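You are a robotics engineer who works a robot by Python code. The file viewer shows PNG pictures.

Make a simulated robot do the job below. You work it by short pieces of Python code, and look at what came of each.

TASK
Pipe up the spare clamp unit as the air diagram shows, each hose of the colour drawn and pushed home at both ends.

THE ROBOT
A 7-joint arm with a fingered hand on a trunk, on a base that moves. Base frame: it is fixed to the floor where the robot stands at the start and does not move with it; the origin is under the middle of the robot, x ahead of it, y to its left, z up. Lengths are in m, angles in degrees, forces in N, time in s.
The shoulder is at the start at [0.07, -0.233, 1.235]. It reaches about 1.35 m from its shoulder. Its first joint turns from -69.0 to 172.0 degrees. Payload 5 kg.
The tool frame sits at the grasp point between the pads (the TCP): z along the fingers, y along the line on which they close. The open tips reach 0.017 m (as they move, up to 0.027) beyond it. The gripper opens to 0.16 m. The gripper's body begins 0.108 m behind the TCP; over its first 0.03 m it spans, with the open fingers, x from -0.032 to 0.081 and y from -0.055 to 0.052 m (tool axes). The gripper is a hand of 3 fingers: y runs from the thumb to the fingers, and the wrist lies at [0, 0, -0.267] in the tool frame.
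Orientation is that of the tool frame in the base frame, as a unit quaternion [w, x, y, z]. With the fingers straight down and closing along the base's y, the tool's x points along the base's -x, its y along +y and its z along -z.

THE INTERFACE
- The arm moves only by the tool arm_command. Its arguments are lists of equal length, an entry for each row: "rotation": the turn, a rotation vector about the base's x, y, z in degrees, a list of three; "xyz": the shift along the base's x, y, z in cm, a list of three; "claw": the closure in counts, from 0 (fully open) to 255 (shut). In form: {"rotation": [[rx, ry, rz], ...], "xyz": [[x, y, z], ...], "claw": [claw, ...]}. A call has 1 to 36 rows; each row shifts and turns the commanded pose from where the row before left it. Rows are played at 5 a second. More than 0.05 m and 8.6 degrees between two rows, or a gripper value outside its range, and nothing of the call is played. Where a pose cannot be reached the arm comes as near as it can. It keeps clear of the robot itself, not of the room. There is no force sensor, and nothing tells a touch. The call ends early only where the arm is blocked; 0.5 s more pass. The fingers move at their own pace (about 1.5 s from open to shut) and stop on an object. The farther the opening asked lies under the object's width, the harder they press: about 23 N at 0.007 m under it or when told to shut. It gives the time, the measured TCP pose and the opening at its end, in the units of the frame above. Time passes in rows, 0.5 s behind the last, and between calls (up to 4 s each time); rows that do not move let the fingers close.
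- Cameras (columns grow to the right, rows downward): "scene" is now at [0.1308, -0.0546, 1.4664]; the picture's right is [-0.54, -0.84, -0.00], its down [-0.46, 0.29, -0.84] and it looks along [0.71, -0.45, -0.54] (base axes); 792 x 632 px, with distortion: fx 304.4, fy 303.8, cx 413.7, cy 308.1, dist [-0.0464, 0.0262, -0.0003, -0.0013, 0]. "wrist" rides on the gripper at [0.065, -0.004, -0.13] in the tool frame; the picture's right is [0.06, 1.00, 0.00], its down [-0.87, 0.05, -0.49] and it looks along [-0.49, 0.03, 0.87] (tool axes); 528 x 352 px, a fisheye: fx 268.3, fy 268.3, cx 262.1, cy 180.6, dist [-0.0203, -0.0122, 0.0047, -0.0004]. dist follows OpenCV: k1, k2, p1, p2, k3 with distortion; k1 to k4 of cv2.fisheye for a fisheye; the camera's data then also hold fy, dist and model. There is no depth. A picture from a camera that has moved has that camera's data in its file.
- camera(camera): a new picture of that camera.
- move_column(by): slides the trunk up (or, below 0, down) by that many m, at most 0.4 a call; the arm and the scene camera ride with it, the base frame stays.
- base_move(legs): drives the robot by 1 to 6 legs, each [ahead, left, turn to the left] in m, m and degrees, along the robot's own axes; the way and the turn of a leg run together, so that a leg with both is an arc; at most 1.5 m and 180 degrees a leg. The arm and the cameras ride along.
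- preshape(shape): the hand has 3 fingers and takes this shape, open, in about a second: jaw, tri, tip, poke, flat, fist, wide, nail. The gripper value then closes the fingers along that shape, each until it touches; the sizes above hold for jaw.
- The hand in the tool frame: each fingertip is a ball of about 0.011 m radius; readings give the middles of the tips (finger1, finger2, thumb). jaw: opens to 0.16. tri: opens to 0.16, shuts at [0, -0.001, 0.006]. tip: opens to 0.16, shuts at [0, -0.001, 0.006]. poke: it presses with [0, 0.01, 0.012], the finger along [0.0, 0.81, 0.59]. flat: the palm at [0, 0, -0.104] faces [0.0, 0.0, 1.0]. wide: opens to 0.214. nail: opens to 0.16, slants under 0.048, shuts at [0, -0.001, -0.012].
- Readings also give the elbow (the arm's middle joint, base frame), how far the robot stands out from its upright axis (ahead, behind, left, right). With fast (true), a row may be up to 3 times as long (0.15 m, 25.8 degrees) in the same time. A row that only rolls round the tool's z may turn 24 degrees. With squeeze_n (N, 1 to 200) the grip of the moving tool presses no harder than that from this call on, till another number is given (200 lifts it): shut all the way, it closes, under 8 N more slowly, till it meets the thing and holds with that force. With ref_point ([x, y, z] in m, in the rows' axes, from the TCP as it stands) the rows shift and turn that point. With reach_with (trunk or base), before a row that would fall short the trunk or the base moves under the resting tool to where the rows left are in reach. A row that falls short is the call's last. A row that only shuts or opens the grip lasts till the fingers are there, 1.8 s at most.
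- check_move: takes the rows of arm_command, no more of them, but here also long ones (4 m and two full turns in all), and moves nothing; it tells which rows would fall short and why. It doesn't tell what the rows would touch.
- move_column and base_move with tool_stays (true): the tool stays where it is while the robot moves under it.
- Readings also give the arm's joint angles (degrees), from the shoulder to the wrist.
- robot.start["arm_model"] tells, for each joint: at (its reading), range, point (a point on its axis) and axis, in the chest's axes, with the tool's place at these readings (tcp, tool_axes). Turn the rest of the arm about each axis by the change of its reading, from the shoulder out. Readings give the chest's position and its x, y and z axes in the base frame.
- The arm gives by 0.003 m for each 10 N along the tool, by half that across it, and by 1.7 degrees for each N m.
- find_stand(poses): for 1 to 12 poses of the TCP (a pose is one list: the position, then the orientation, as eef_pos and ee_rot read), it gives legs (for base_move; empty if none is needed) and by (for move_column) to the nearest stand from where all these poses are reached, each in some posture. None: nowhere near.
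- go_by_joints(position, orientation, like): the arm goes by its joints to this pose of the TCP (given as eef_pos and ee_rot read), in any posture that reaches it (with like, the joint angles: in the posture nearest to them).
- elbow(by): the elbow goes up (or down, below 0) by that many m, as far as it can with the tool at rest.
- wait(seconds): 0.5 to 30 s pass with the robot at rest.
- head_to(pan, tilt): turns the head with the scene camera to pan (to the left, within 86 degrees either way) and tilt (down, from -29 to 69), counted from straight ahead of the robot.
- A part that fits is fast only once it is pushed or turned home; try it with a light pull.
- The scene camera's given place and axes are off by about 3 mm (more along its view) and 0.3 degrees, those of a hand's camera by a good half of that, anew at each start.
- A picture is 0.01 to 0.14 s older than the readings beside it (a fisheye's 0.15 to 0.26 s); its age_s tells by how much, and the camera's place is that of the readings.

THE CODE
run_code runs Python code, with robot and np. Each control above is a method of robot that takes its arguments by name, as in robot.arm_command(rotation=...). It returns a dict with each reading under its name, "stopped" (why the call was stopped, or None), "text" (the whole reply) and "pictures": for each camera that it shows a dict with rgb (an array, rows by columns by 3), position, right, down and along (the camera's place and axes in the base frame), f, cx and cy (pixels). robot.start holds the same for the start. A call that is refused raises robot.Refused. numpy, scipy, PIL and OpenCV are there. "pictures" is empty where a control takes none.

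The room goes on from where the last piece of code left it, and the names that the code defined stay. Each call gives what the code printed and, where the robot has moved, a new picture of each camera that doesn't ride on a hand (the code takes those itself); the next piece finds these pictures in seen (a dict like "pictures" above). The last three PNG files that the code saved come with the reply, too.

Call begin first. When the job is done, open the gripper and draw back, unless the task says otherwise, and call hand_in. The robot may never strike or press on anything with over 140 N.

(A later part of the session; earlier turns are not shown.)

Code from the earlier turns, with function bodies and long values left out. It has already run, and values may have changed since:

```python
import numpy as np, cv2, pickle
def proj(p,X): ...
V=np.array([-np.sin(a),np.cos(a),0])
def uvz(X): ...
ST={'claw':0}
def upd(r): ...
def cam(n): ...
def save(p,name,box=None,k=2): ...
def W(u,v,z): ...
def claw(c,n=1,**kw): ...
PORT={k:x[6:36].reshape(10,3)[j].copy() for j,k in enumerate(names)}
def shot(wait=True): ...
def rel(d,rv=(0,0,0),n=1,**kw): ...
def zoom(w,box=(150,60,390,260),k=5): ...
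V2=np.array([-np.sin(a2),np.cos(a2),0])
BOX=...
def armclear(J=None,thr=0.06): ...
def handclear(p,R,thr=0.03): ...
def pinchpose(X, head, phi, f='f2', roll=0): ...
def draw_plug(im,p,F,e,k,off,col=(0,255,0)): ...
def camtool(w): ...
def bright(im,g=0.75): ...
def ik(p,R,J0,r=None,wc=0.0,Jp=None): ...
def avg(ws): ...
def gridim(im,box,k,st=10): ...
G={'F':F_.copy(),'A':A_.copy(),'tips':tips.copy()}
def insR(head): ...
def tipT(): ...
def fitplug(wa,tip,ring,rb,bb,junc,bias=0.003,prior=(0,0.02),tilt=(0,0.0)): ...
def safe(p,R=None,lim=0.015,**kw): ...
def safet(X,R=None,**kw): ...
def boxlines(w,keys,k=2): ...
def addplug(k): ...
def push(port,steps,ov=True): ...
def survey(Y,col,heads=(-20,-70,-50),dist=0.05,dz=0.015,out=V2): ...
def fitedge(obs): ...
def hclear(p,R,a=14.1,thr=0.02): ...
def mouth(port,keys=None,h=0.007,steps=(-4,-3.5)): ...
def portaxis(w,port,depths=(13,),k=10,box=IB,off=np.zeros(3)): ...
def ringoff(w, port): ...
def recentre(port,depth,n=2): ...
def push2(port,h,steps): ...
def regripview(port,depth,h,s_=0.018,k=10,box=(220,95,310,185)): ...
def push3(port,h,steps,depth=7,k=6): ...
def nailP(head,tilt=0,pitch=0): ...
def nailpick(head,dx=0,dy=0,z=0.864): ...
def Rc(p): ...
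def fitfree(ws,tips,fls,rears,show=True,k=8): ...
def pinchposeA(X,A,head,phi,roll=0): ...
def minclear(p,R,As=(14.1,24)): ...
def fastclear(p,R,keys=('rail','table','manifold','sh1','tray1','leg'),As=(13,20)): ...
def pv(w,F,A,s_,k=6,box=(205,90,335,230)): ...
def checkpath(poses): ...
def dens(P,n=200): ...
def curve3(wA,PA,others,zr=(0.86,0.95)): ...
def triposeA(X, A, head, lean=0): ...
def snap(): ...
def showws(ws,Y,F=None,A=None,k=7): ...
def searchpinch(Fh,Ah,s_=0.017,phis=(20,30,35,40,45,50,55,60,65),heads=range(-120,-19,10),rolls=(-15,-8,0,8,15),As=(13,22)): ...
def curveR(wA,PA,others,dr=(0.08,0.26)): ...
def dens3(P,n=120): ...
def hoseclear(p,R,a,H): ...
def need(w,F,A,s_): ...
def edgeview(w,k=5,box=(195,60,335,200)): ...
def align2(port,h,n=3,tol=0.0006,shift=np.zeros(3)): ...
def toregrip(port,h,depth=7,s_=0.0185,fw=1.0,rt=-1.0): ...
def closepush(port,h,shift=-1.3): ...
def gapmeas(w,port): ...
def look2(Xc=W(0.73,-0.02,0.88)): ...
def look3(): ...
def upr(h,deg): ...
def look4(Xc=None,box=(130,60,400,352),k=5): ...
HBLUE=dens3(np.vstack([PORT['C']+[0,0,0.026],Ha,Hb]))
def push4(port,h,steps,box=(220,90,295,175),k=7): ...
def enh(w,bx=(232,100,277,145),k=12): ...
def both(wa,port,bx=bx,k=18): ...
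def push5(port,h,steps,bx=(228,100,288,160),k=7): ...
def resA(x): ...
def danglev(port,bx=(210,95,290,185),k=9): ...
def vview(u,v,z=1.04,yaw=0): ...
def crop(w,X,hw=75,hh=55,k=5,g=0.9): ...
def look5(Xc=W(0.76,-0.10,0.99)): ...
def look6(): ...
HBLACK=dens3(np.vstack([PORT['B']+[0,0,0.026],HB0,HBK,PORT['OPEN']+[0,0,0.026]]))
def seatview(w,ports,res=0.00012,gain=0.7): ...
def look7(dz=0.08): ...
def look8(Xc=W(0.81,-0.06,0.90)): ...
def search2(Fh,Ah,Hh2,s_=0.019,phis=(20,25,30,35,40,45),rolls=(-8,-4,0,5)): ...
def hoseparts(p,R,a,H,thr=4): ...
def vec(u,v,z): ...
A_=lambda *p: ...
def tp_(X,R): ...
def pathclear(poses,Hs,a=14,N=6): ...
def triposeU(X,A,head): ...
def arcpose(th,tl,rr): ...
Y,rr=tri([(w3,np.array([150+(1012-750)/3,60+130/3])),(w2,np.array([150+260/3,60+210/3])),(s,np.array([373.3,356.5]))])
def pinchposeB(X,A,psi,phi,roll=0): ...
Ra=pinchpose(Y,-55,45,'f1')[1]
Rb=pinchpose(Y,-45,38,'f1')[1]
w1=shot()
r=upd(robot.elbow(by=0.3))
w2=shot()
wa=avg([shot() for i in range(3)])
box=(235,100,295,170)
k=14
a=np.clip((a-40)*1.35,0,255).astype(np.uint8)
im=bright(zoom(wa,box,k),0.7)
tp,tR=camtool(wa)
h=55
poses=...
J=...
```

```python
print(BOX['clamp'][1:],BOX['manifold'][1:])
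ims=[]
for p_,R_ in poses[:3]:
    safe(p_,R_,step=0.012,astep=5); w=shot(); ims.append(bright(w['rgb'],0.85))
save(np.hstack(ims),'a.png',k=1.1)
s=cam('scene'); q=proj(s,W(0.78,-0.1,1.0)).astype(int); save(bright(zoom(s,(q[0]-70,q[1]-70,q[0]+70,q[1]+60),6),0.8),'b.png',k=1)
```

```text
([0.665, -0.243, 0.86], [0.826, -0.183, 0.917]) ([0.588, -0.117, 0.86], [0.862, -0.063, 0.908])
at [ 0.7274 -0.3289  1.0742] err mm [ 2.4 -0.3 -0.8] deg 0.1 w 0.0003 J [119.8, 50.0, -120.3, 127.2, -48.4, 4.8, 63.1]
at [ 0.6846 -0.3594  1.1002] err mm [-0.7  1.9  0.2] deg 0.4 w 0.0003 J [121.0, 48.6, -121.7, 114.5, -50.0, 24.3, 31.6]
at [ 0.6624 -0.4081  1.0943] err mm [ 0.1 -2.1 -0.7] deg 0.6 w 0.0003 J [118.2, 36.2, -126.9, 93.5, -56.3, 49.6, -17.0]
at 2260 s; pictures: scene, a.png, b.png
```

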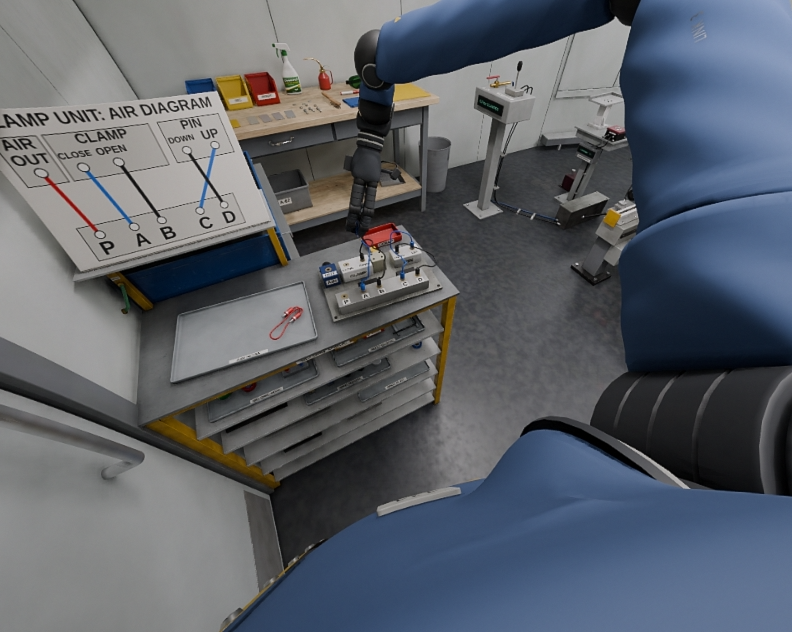

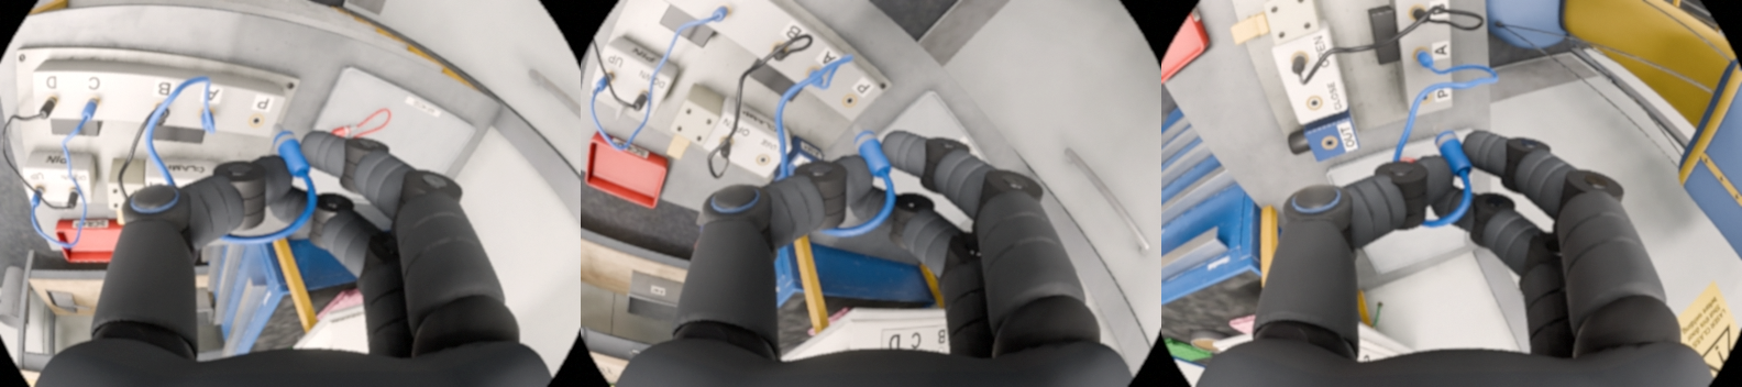

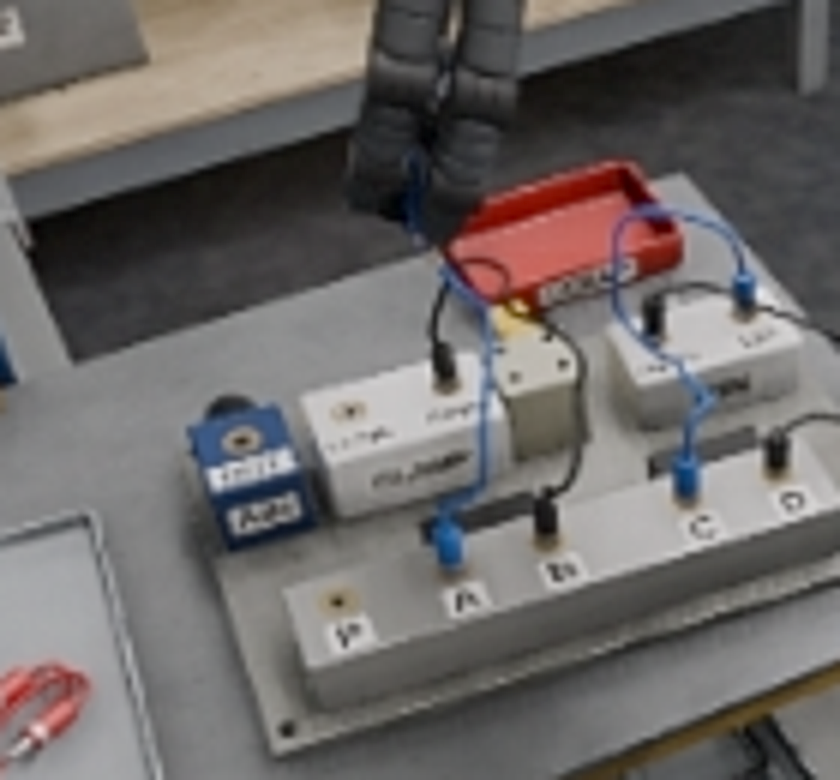

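```python
ims=[]
for p_,R_ in [(W(0.775,-0.185,1.085),insR(50)),(W(0.79,-0.225,1.05),insR(65))]:
    print(np.linalg.norm(p_-PORT['A']-[0,0,0.026]).round(3),checkpath([(p_,R_)]))
    safe(p_,R_,step=0.012,astep=5); w=shot(); ims.append(bright(w['rgb'],0.85))
save(np.hstack(ims),'a.png',k=1.6)
s=cam('scene'); q=proj(s,W(0.78,-0.15,0.98)).astype(int); save(bright(zoom(s,(q[0]-60,q[1]-60,q[0]+60,q[1]+50),7),0.8),'b.png',k=1)
```

```text
0.175 every row is in reach
at [ 0.6526 -0.4551  1.0853] err mm [-0.7  1.1  0.3] deg 0.2 w 0.0003 J [117.8, 16.4, -140.4, 74.8, -67.9, 65.3, -61.2]
0.173 every row is in reach
at [ 0.6538 -0.4987  1.0494] err mm [ 1.2  0.2 -0.6] deg 0.7 w 0.0003 J [110.7, 5.4, -144.9, 58.5, -83.6, 68.0, -93.3]
at 2264 s; pictures: scene, a.png, b.png
```

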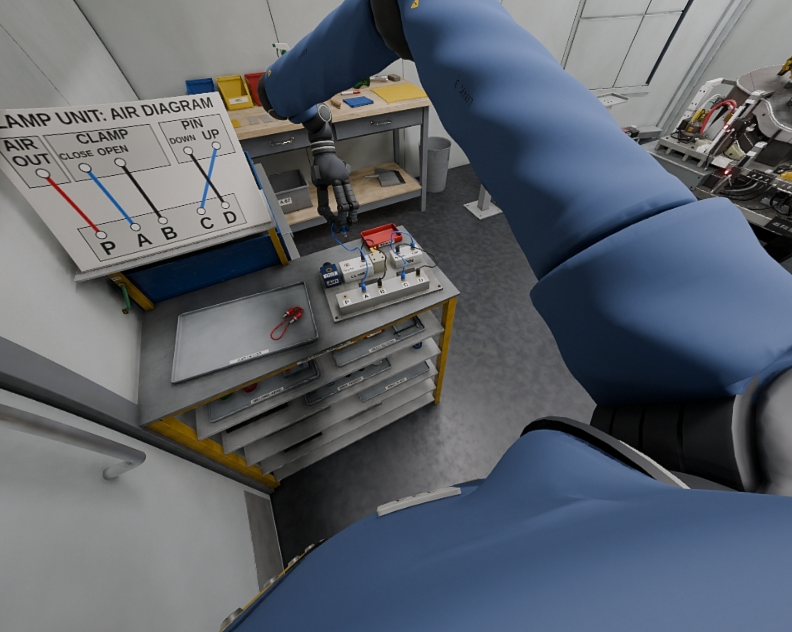

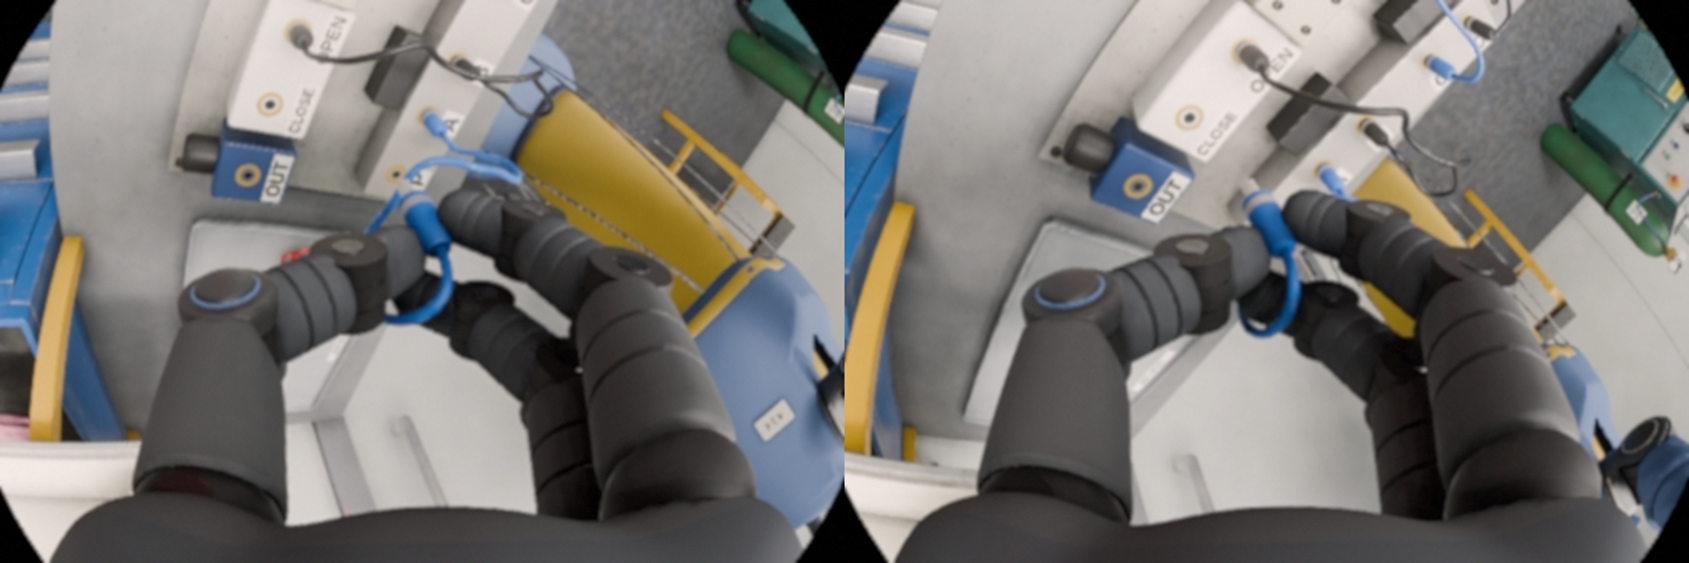

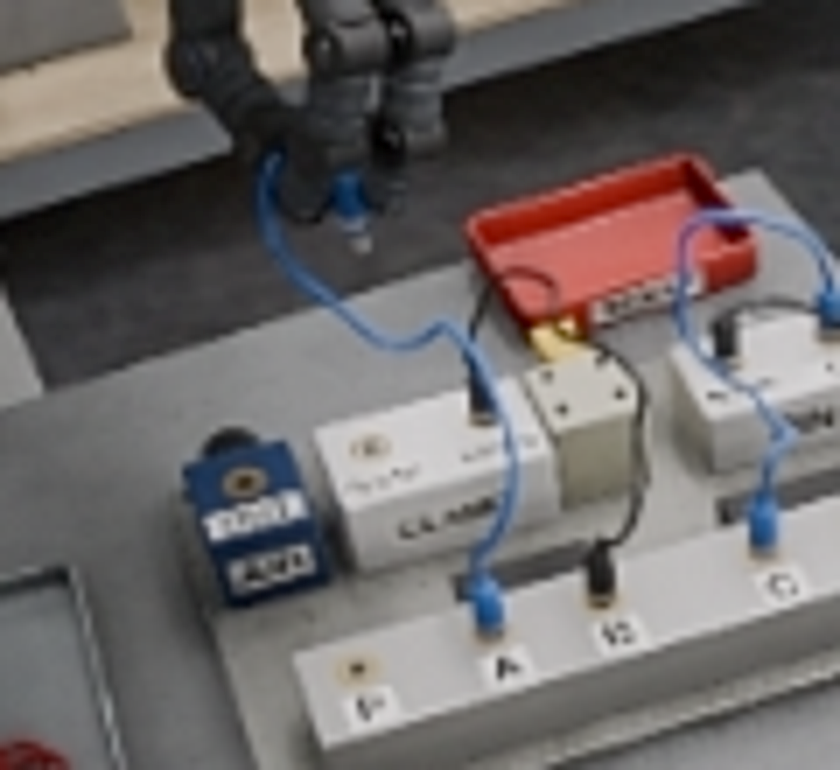

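```python
h=55; ims=[]
for X in (PORT['CLOSE']+[0,0,0.065]-V*0.012,PORT['CLOSE']+[0,0,0.03]-V*0.006):
    print(checkpath([tp_(X,insR(h))])); safet(X,insR(h),step=0.01,astep=5); w=shot(); ims.append(bright(w['rgb'],0.85))
save(np.hstack(ims),'a.png',k=1.6)
s=cam('scene'); q=proj(s,W(0.78,-0.15,0.96)).astype(int); save(bright(zoom(s,(q[0]-60,q[1]-55,q[0]+60,q[1]+50),7),0.8),'b.png',k=1)
```

```text
every row is in reach
at [ 0.6658 -0.5101  1.0198] err mm [ 0.1 -0.5  0.6] deg 1.0 w 0.0003 J [107.5, 6.9, -141.2, 56.3, -82.0, 67.6, -82.6]
every row is in reach
at [ 0.6676 -0.504   0.9848] err mm [-0.3  0.   0.6] deg 0.3 w 0.0003 J [107.0, 9.7, -139.8, 61.7, -72.2, 63.8, -71.9]
at 2269 s; pictures: scene, a.png, b.png
```

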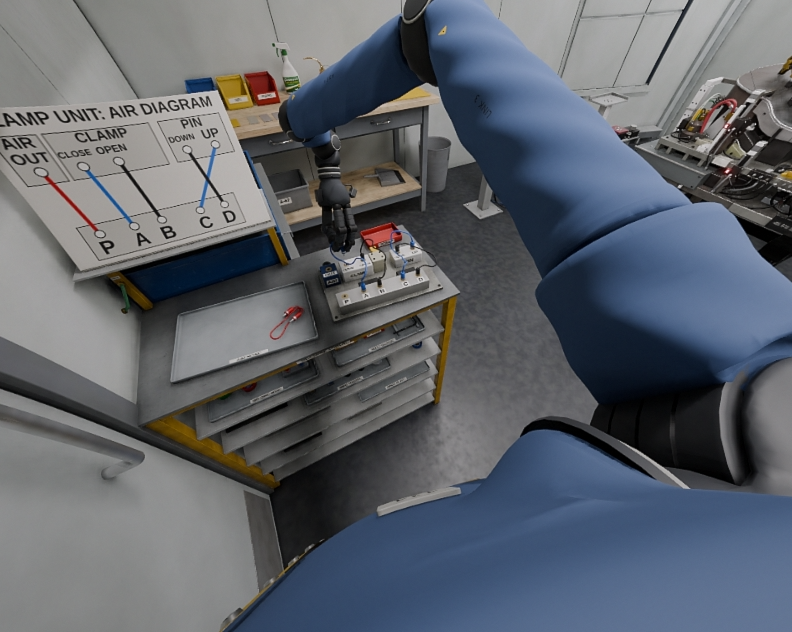

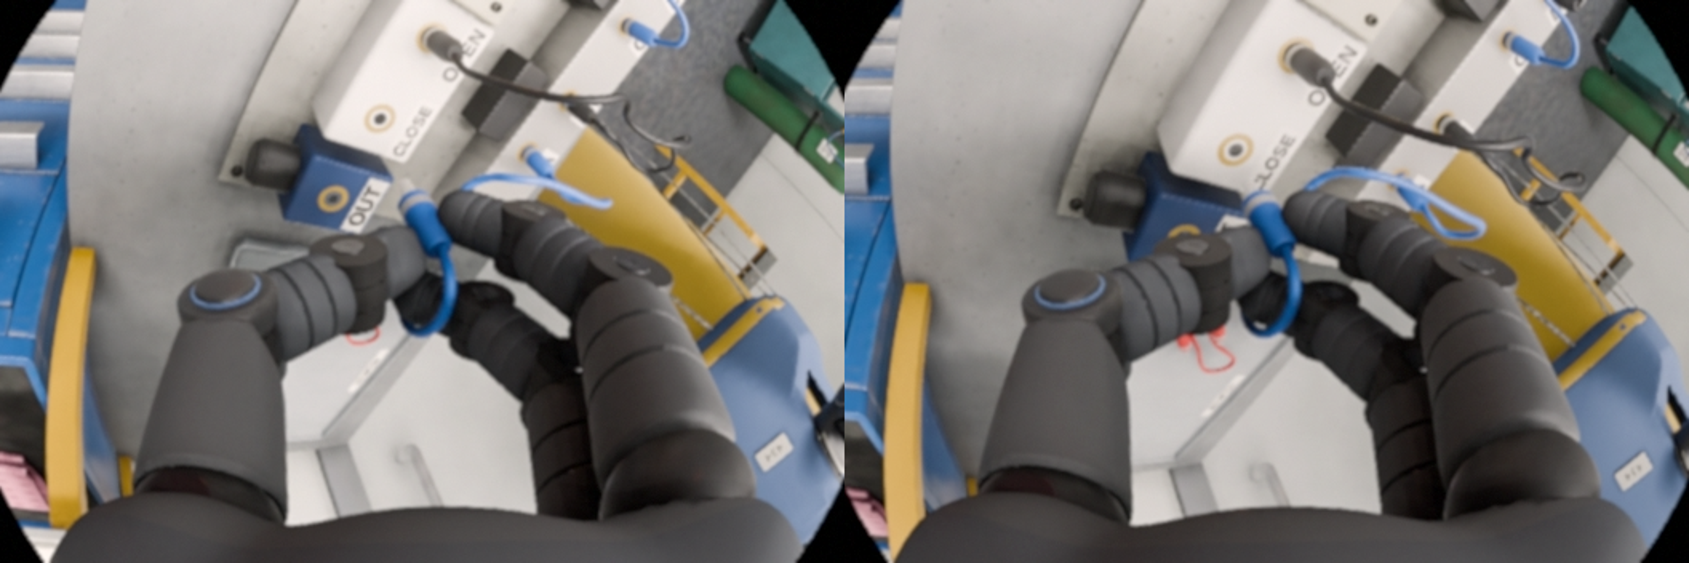

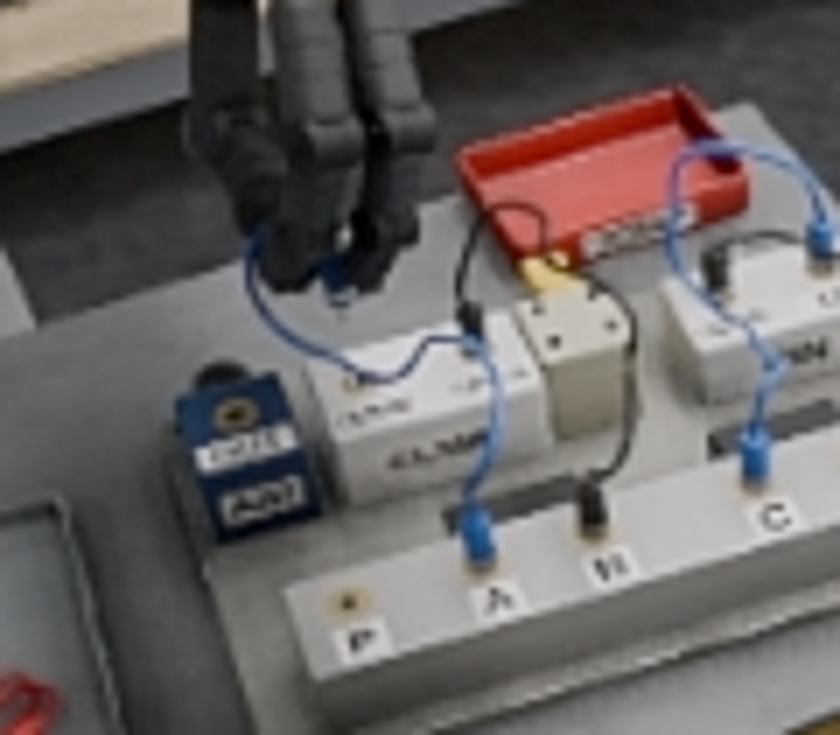

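```python
w,o=align2('CLOSE',0.012,n=2)
w,o=align2('CLOSE',0.005,tol=0.0005)
save(bright(w['rgb'],0.8),'b.png',k=2)
push5('CLOSE',h,[(0,0,0)])
```

```text
ring [-1.3 -0.   0. ] need [ -0.6   5.1 -17.1]
ring [-0.8  0.2  0. ] need [ 0.3  0.3 -0.9]
ring [-0.8  0.5  0. ] need [ 0.2  0.5 -7.9]
ring [ 0.2 -0.   0. ] need [ 0.5  0.3 -0.7]
ring [-0.5 -1.   0. ] need [0.8 0.3 0.2]
ring [0.5 0.8 0. ] need [ 0.1 -0.1 -0.4]
tip rel ring [ 0.2 -0.   5.4] dz 0.0 ring px [248.1 110.1] [[0.0151, 0.0138, 0.0071], [-0.0152, -0.0009, 0.0022], [-0.0002, -0.0105, 0.0032]]
at 2277 s; pictures: scene, b.png, a.png
```

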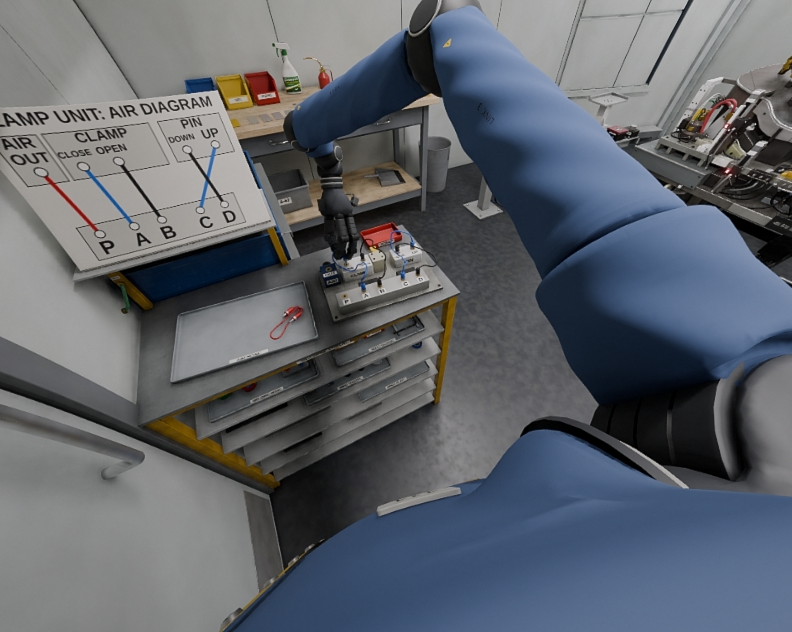

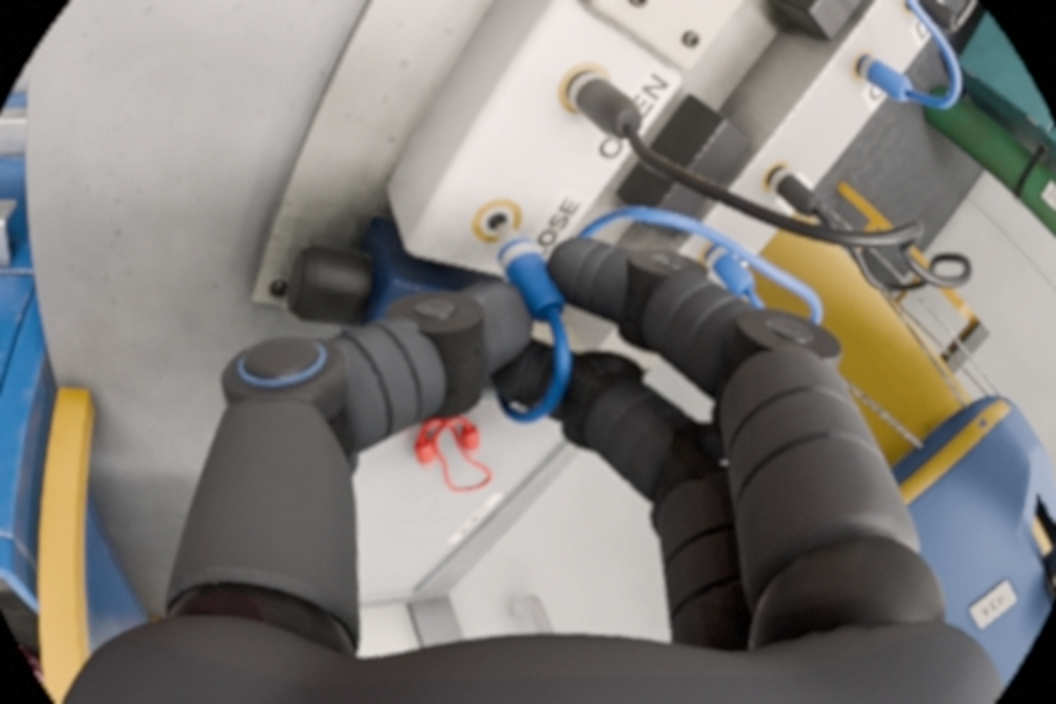

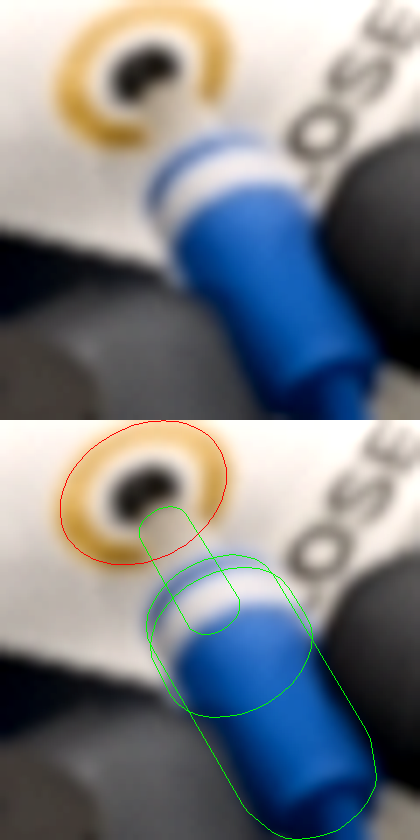

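```python
push5('CLOSE',h,[(0,0,-3),(0,0,-2),(0,0,-1.5),(0,0,-1.5)])
```

```text
tip rel ring [0.8 0.5 2.2] dz -2.3 ring px [248.6 112.7] [[0.0151, 0.0138, 0.0071], [-0.0152, -0.0009, 0.0022], [-0.0002, -0.0105, 0.0032]]
tip rel ring [ 1.1  0.1 -0.9] dz -2.0 ring px [250.5 114.7] [[0.0151, 0.0138, 0.0071], [-0.0152, -0.0009, 0.0022], [-0.0002, -0.0105, 0.0032]]
tip rel ring [ 0.4  0.2 -1.2] dz -1.8 ring px [251.  115.7] [[0.0151, 0.0138, 0.0071], [-0.0152, -0.0009, 0.0022], [-0.0002, -0.0105, 0.0032]]
tip rel ring [ 1.2  0.3 -3. ] dz -0.4 ring px [251.3 116.7] [[0.0151, 0.0138, 0.0071], [-0.0152, -0.0009, 0.0022], [-0.0002, -0.0105, 0.0032]]
at 2284 s; pictures: scene, a.png
```

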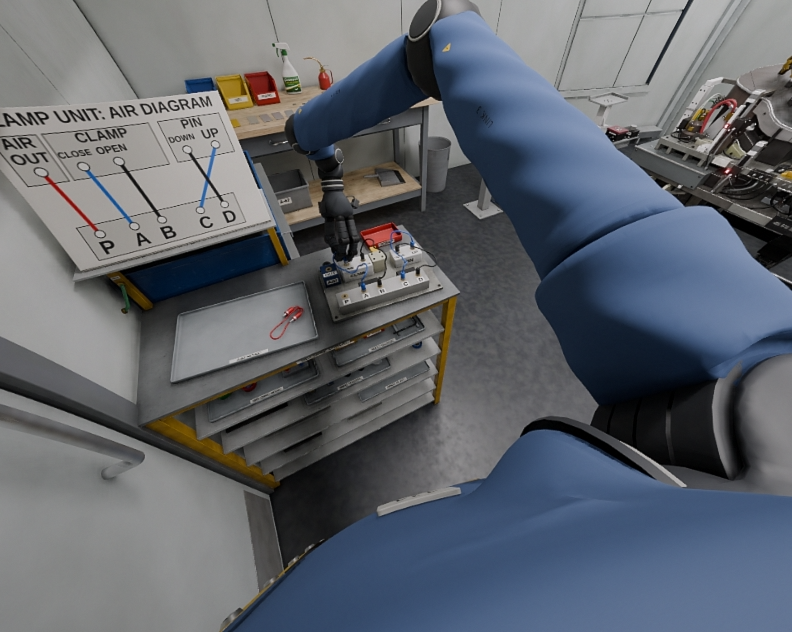

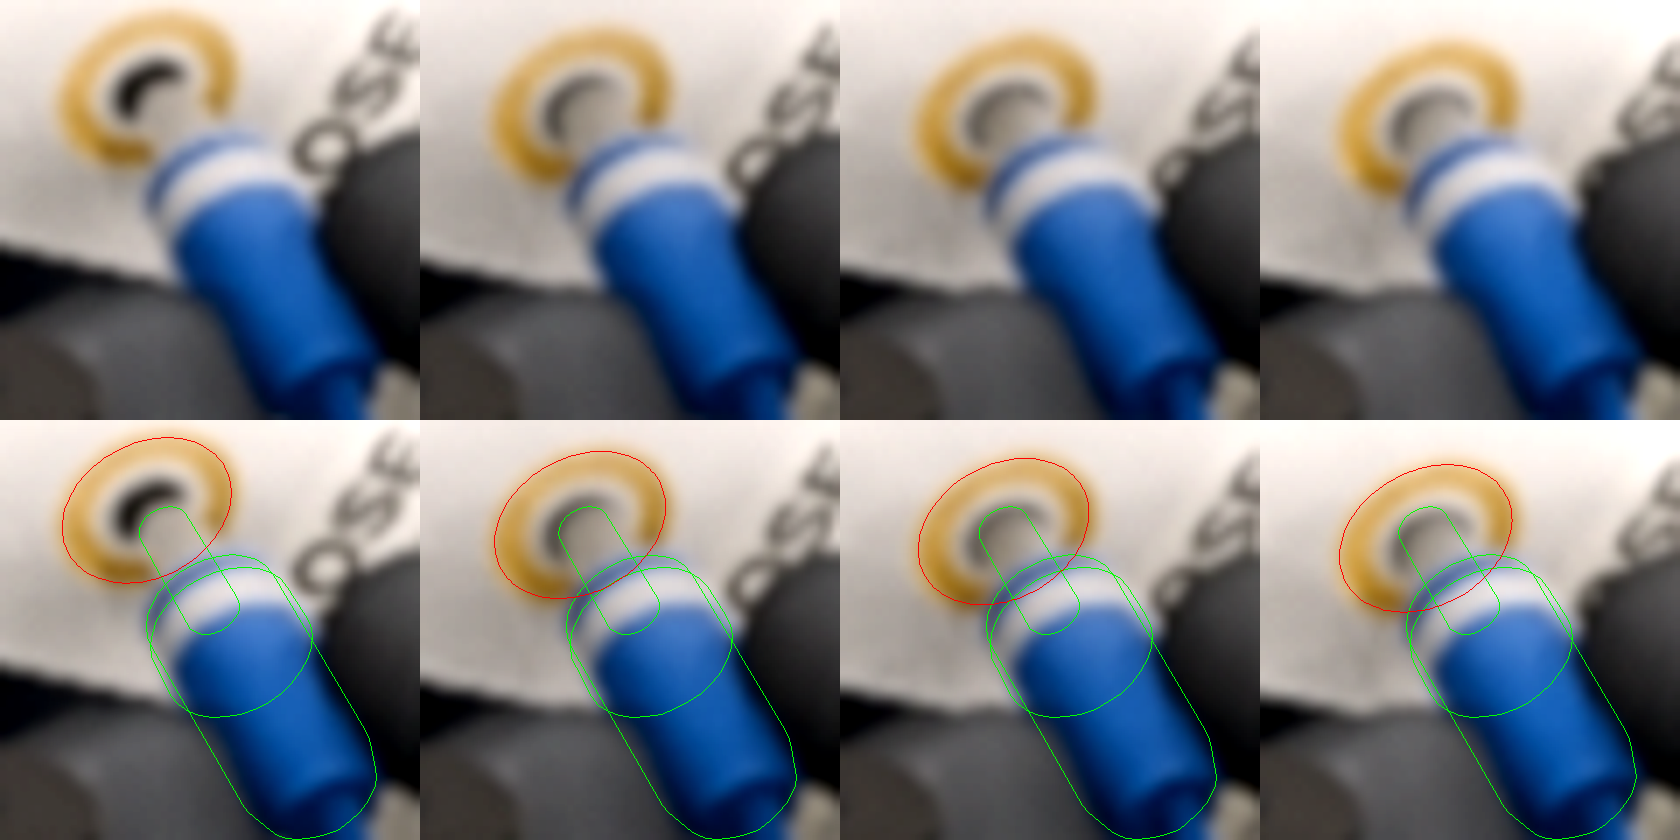

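```python
push5('CLOSE',h,[(-0.4,0,-2),(0,0,-2)])
claw(255,n=2,squeeze_n=30)
push5('CLOSE',h,[(0,0,-2.5),(0,0,-2.5),(0,0,-2.5)])
```

```text
tip rel ring [ 0.9 -0.  -4.8] dz -1.7 ring px [252.9 118.4] [[0.0151, 0.0138, 0.0071], [-0.0152, -0.0009, 0.0022], [-0.0002, -0.0105, 0.0032]]
tip rel ring [ 1.5  0.1 -7.2] dz -2.2 ring px [253.6 120. ] [[0.0151, 0.0138, 0.0071], [-0.0152, -0.0009, 0.0022], [-0.0002, -0.0105, 0.0032]]
claw 255 w 0.0006 [[0.0151, 0.0138, 0.0071], [-0.0152, -0.0009, 0.0022], [-0.0002, -0.0105, 0.0032]]
tip rel ring [-0.1 -0.3 -7.6] dz -2.1 ring px [255.4 121.5] [[0.0151, 0.0138, 0.0071], [-0.0152, -0.0009, 0.0022], [-0.0002, -0.0105, 0.0032]]
tip rel ring [ 0.5 -0.5 -9.4] dz -0.4 ring px [256.2 122.6] [[0.0151, 0.0138, 0.0071], [-0.0148, 0.0, 0.0029], [-0.0002, -0.0105, 0.0032]]
tip rel ring [ -0.4  -0.8 -10. ] dz -0.6 ring px [257.5 123.8] [[0.0151, 0.0138, 0.0071], [-0.0148, 0.0, 0.0029], [-0.0002, -0.0105, 0.0032]]
at 2293 s; pictures: scene, a.png
```

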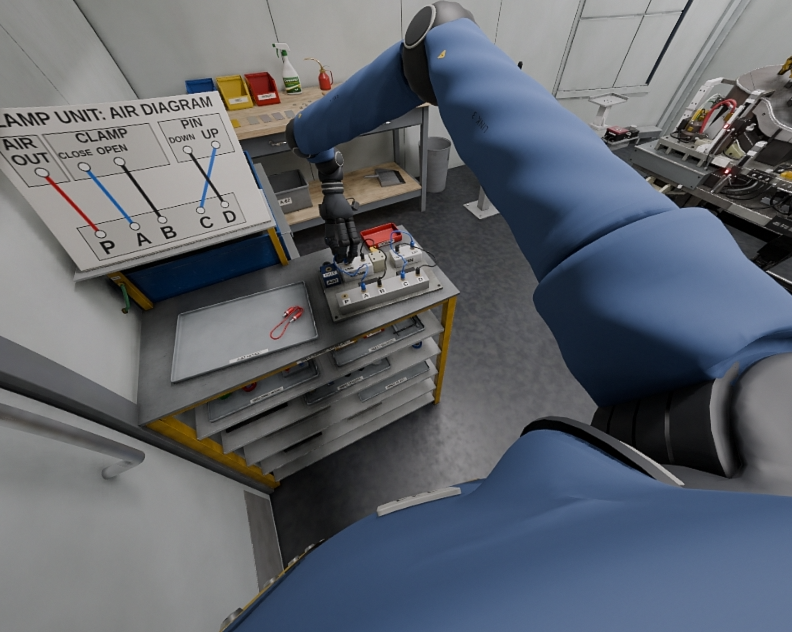

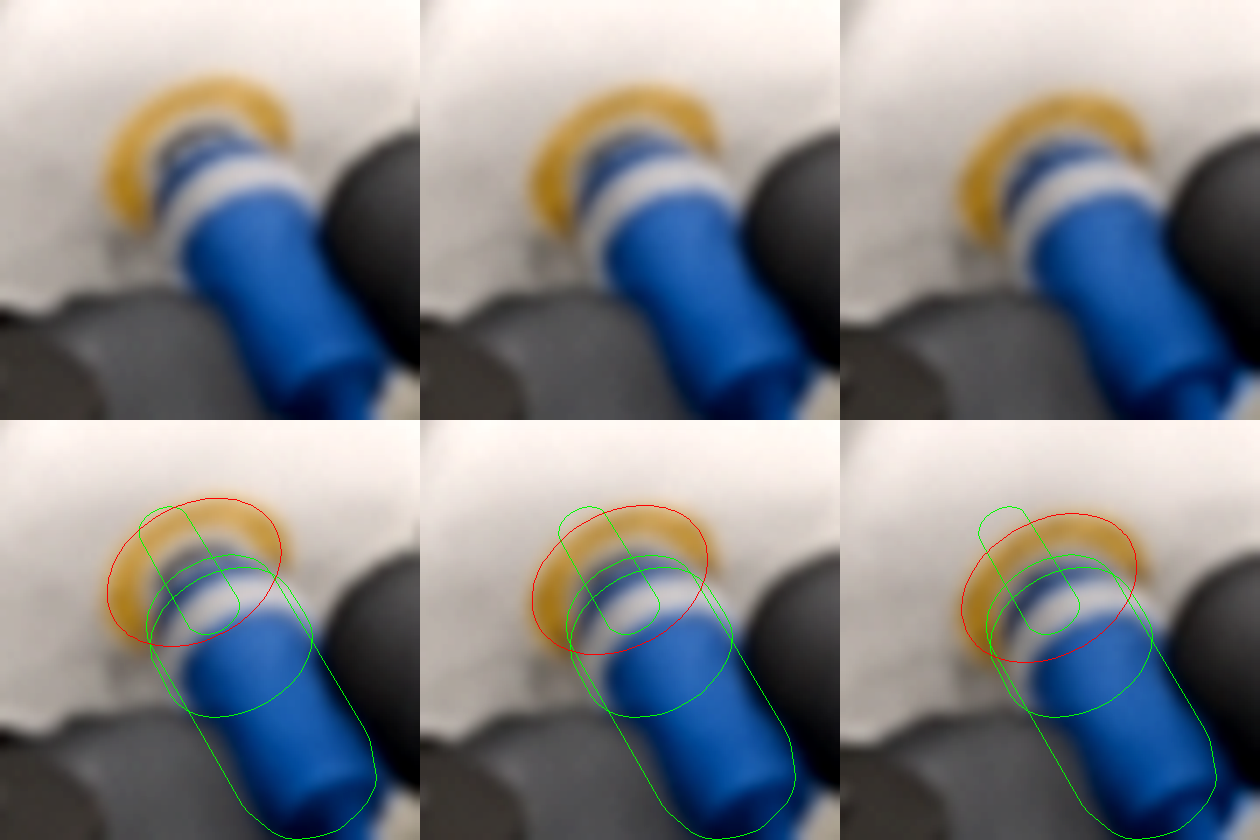

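```python
push5('CLOSE',h,[(0,0,-2),(0,0,-1.5),(0,0,-1.5)])
```

```text
tip rel ring [  0.1  -1.  -13.7] dz -5.2 ring px [259.6 126.8] [[0.0151, 0.0138, 0.0071], [-0.0148, 0.0, 0.0029], [-0.0002, -0.0105, 0.0032]]
tip rel ring [ -0.   -1.2 -14.2] dz 0.2 ring px [260.3 127.2] [[0.015, 0.0153, 0.0074], [-0.0148, 0.0, 0.0029], [0.0001, -0.0095, 0.0022]]
tip rel ring [  1.3  -1.1 -16.2] dz -0.4 ring px [260.6 127.9] [[0.015, 0.0153, 0.0074], [-0.0148, 0.0, 0.0029], [0.0001, -0.0095, 0.0022]]
at 2298 s; pictures: scene, a.png
```

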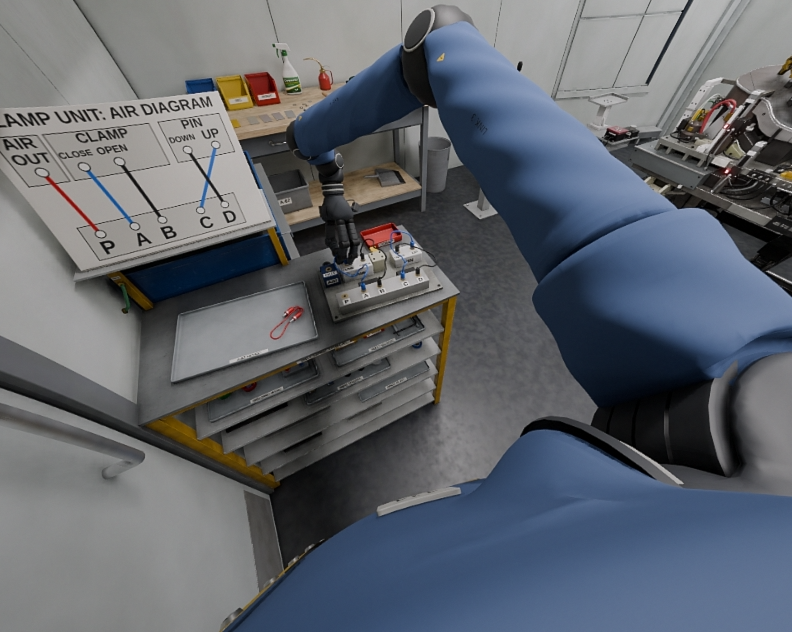

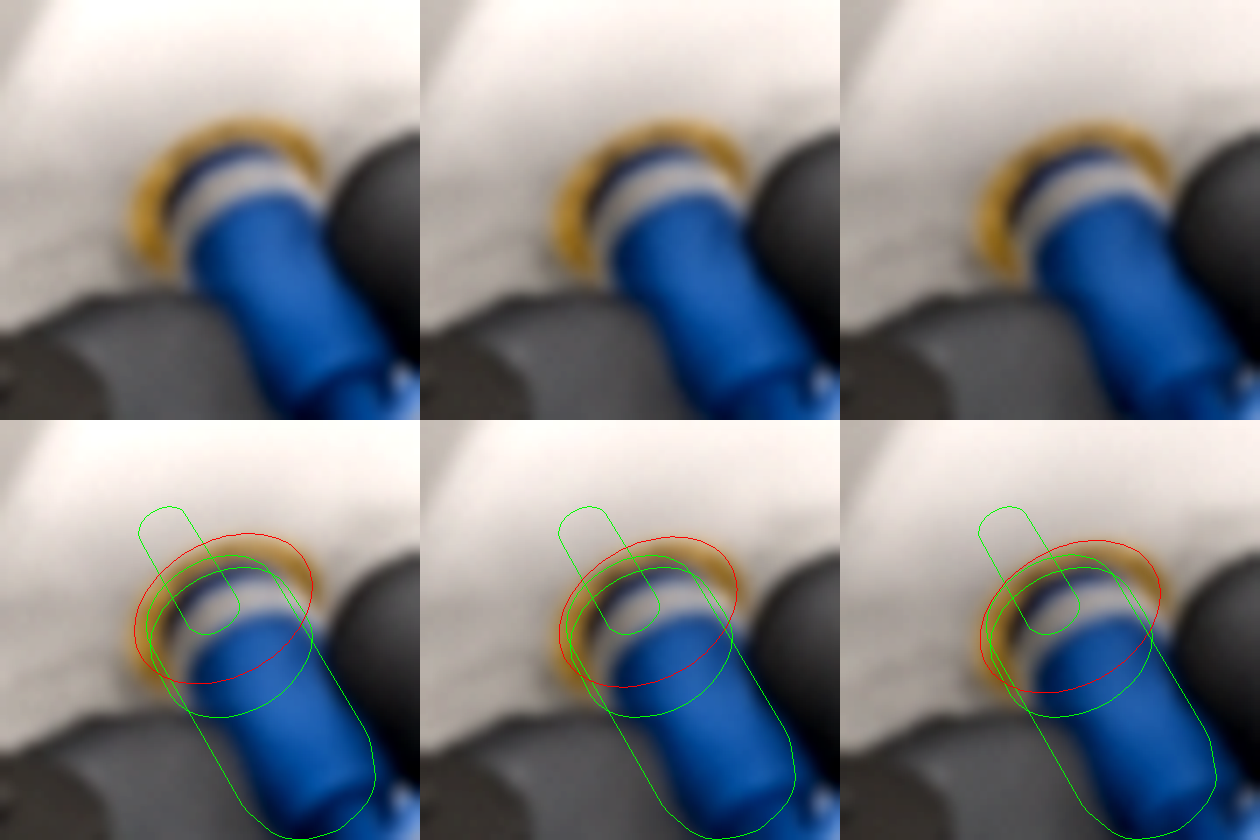

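```python
push5('CLOSE',h,[(0,0,-0.7),(0,0.6,5.5),(0,0,3.5),(0,0,-7)])
```

```text
tip rel ring [  1.6  -1.  -16.7] dz -0.6 ring px [260.5 128.2] [[0.015, 0.0153, 0.0074], [-0.0148, 0.0, 0.0029], [0.0005, -0.0093, 0.0014]]
tip rel ring [  0.6  -0.8 -14.5] dz 1.2 ring px [259.6 127.2] [[0.0151, 0.0144, 0.0068], [-0.0148, 0.0, 0.0029], [-0.0005, -0.0098, 0.0031]]
tip rel ring [  2.2  -0.2 -14.6] dz 0.2 ring px [257.8 126.1] [[0.0159, 0.0138, 0.0076], [-0.0148, 0.0, 0.0029], [-0.0004, -0.0101, 0.0031]]
tip rel ring [  1.   -0.9 -15.5] dz -1.5 ring px [260.1 127.6] [[0.0156, 0.0151, 0.0085], [-0.0148, 0.0, 0.0029], [-0.0002, -0.0093, 0.0025]]
at 2304 s; pictures: scene, a.png
```

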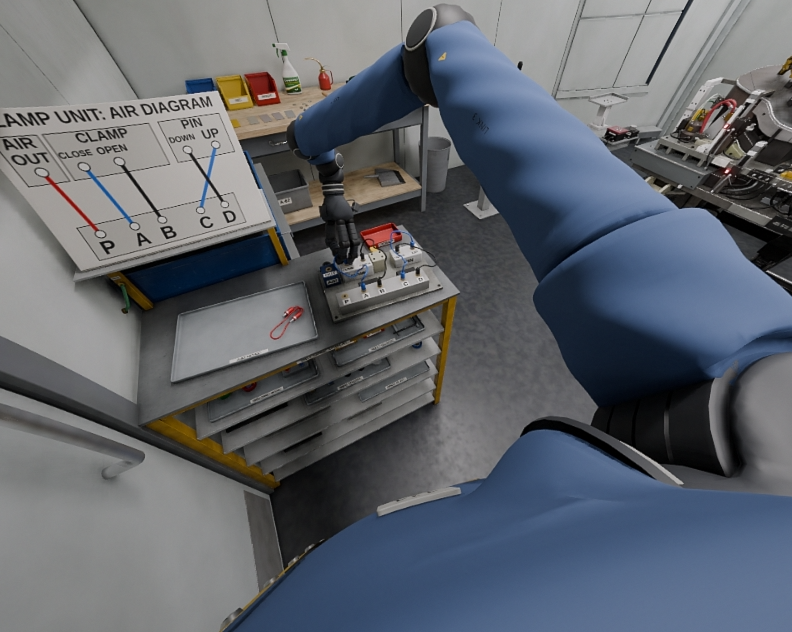

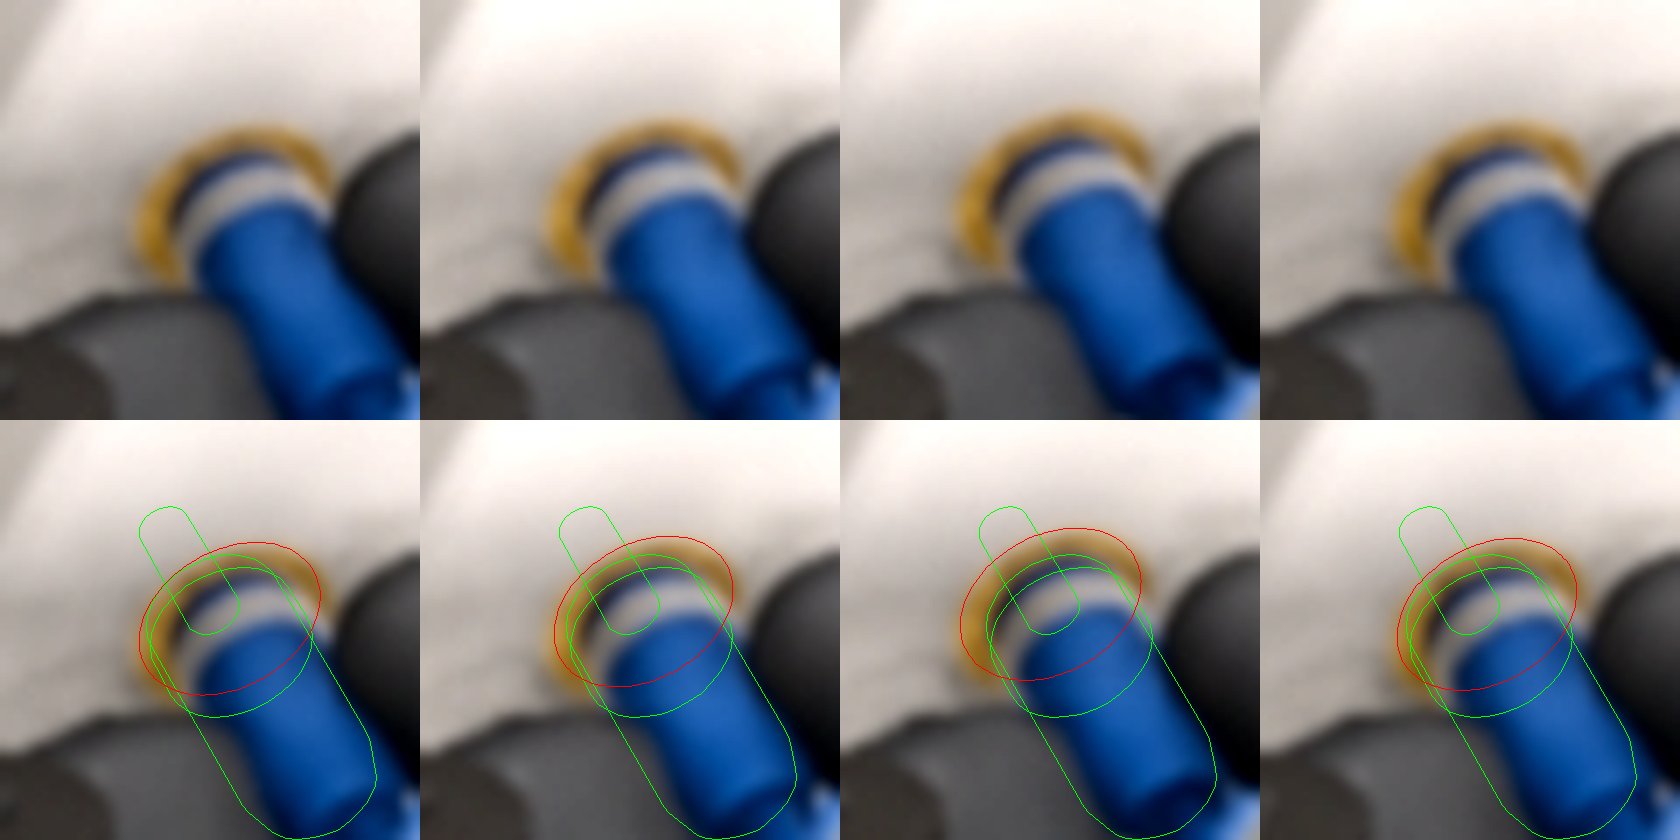

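```python
rel([0,0,0.003],n=2); claw(255,squeeze_n=5)
upd(robot.arm_command(rotation=[[0,0,0]]*6,xyz=[[0,0,0.0],[0,0,0.1],[0,0,0.2],[0,0,0.2],[0,0,0.2],[0,0,0.2]],claw=[236,230,224,214,204,194])); ST['claw']=194
w1=shot(); save(bright(w1['rgb'],0.8),'a.png',k=2)
s=cam('scene'); q=proj(s,W(0.78,-0.15,0.96)).astype(int); save(bright(zoom(s,(q[0]-60,q[1]-55,q[0]+60,q[1]+50),7),0.8),'b.png',k=1)
```

```text
claw 255 w 0.0001 [[0.0159, 0.0151, 0.0072], [-0.0153, 0.0012, 0.004], [0.0002, -0.0104, 0.0029]]
at 2308 s; pictures: scene, a.png, b.png
```

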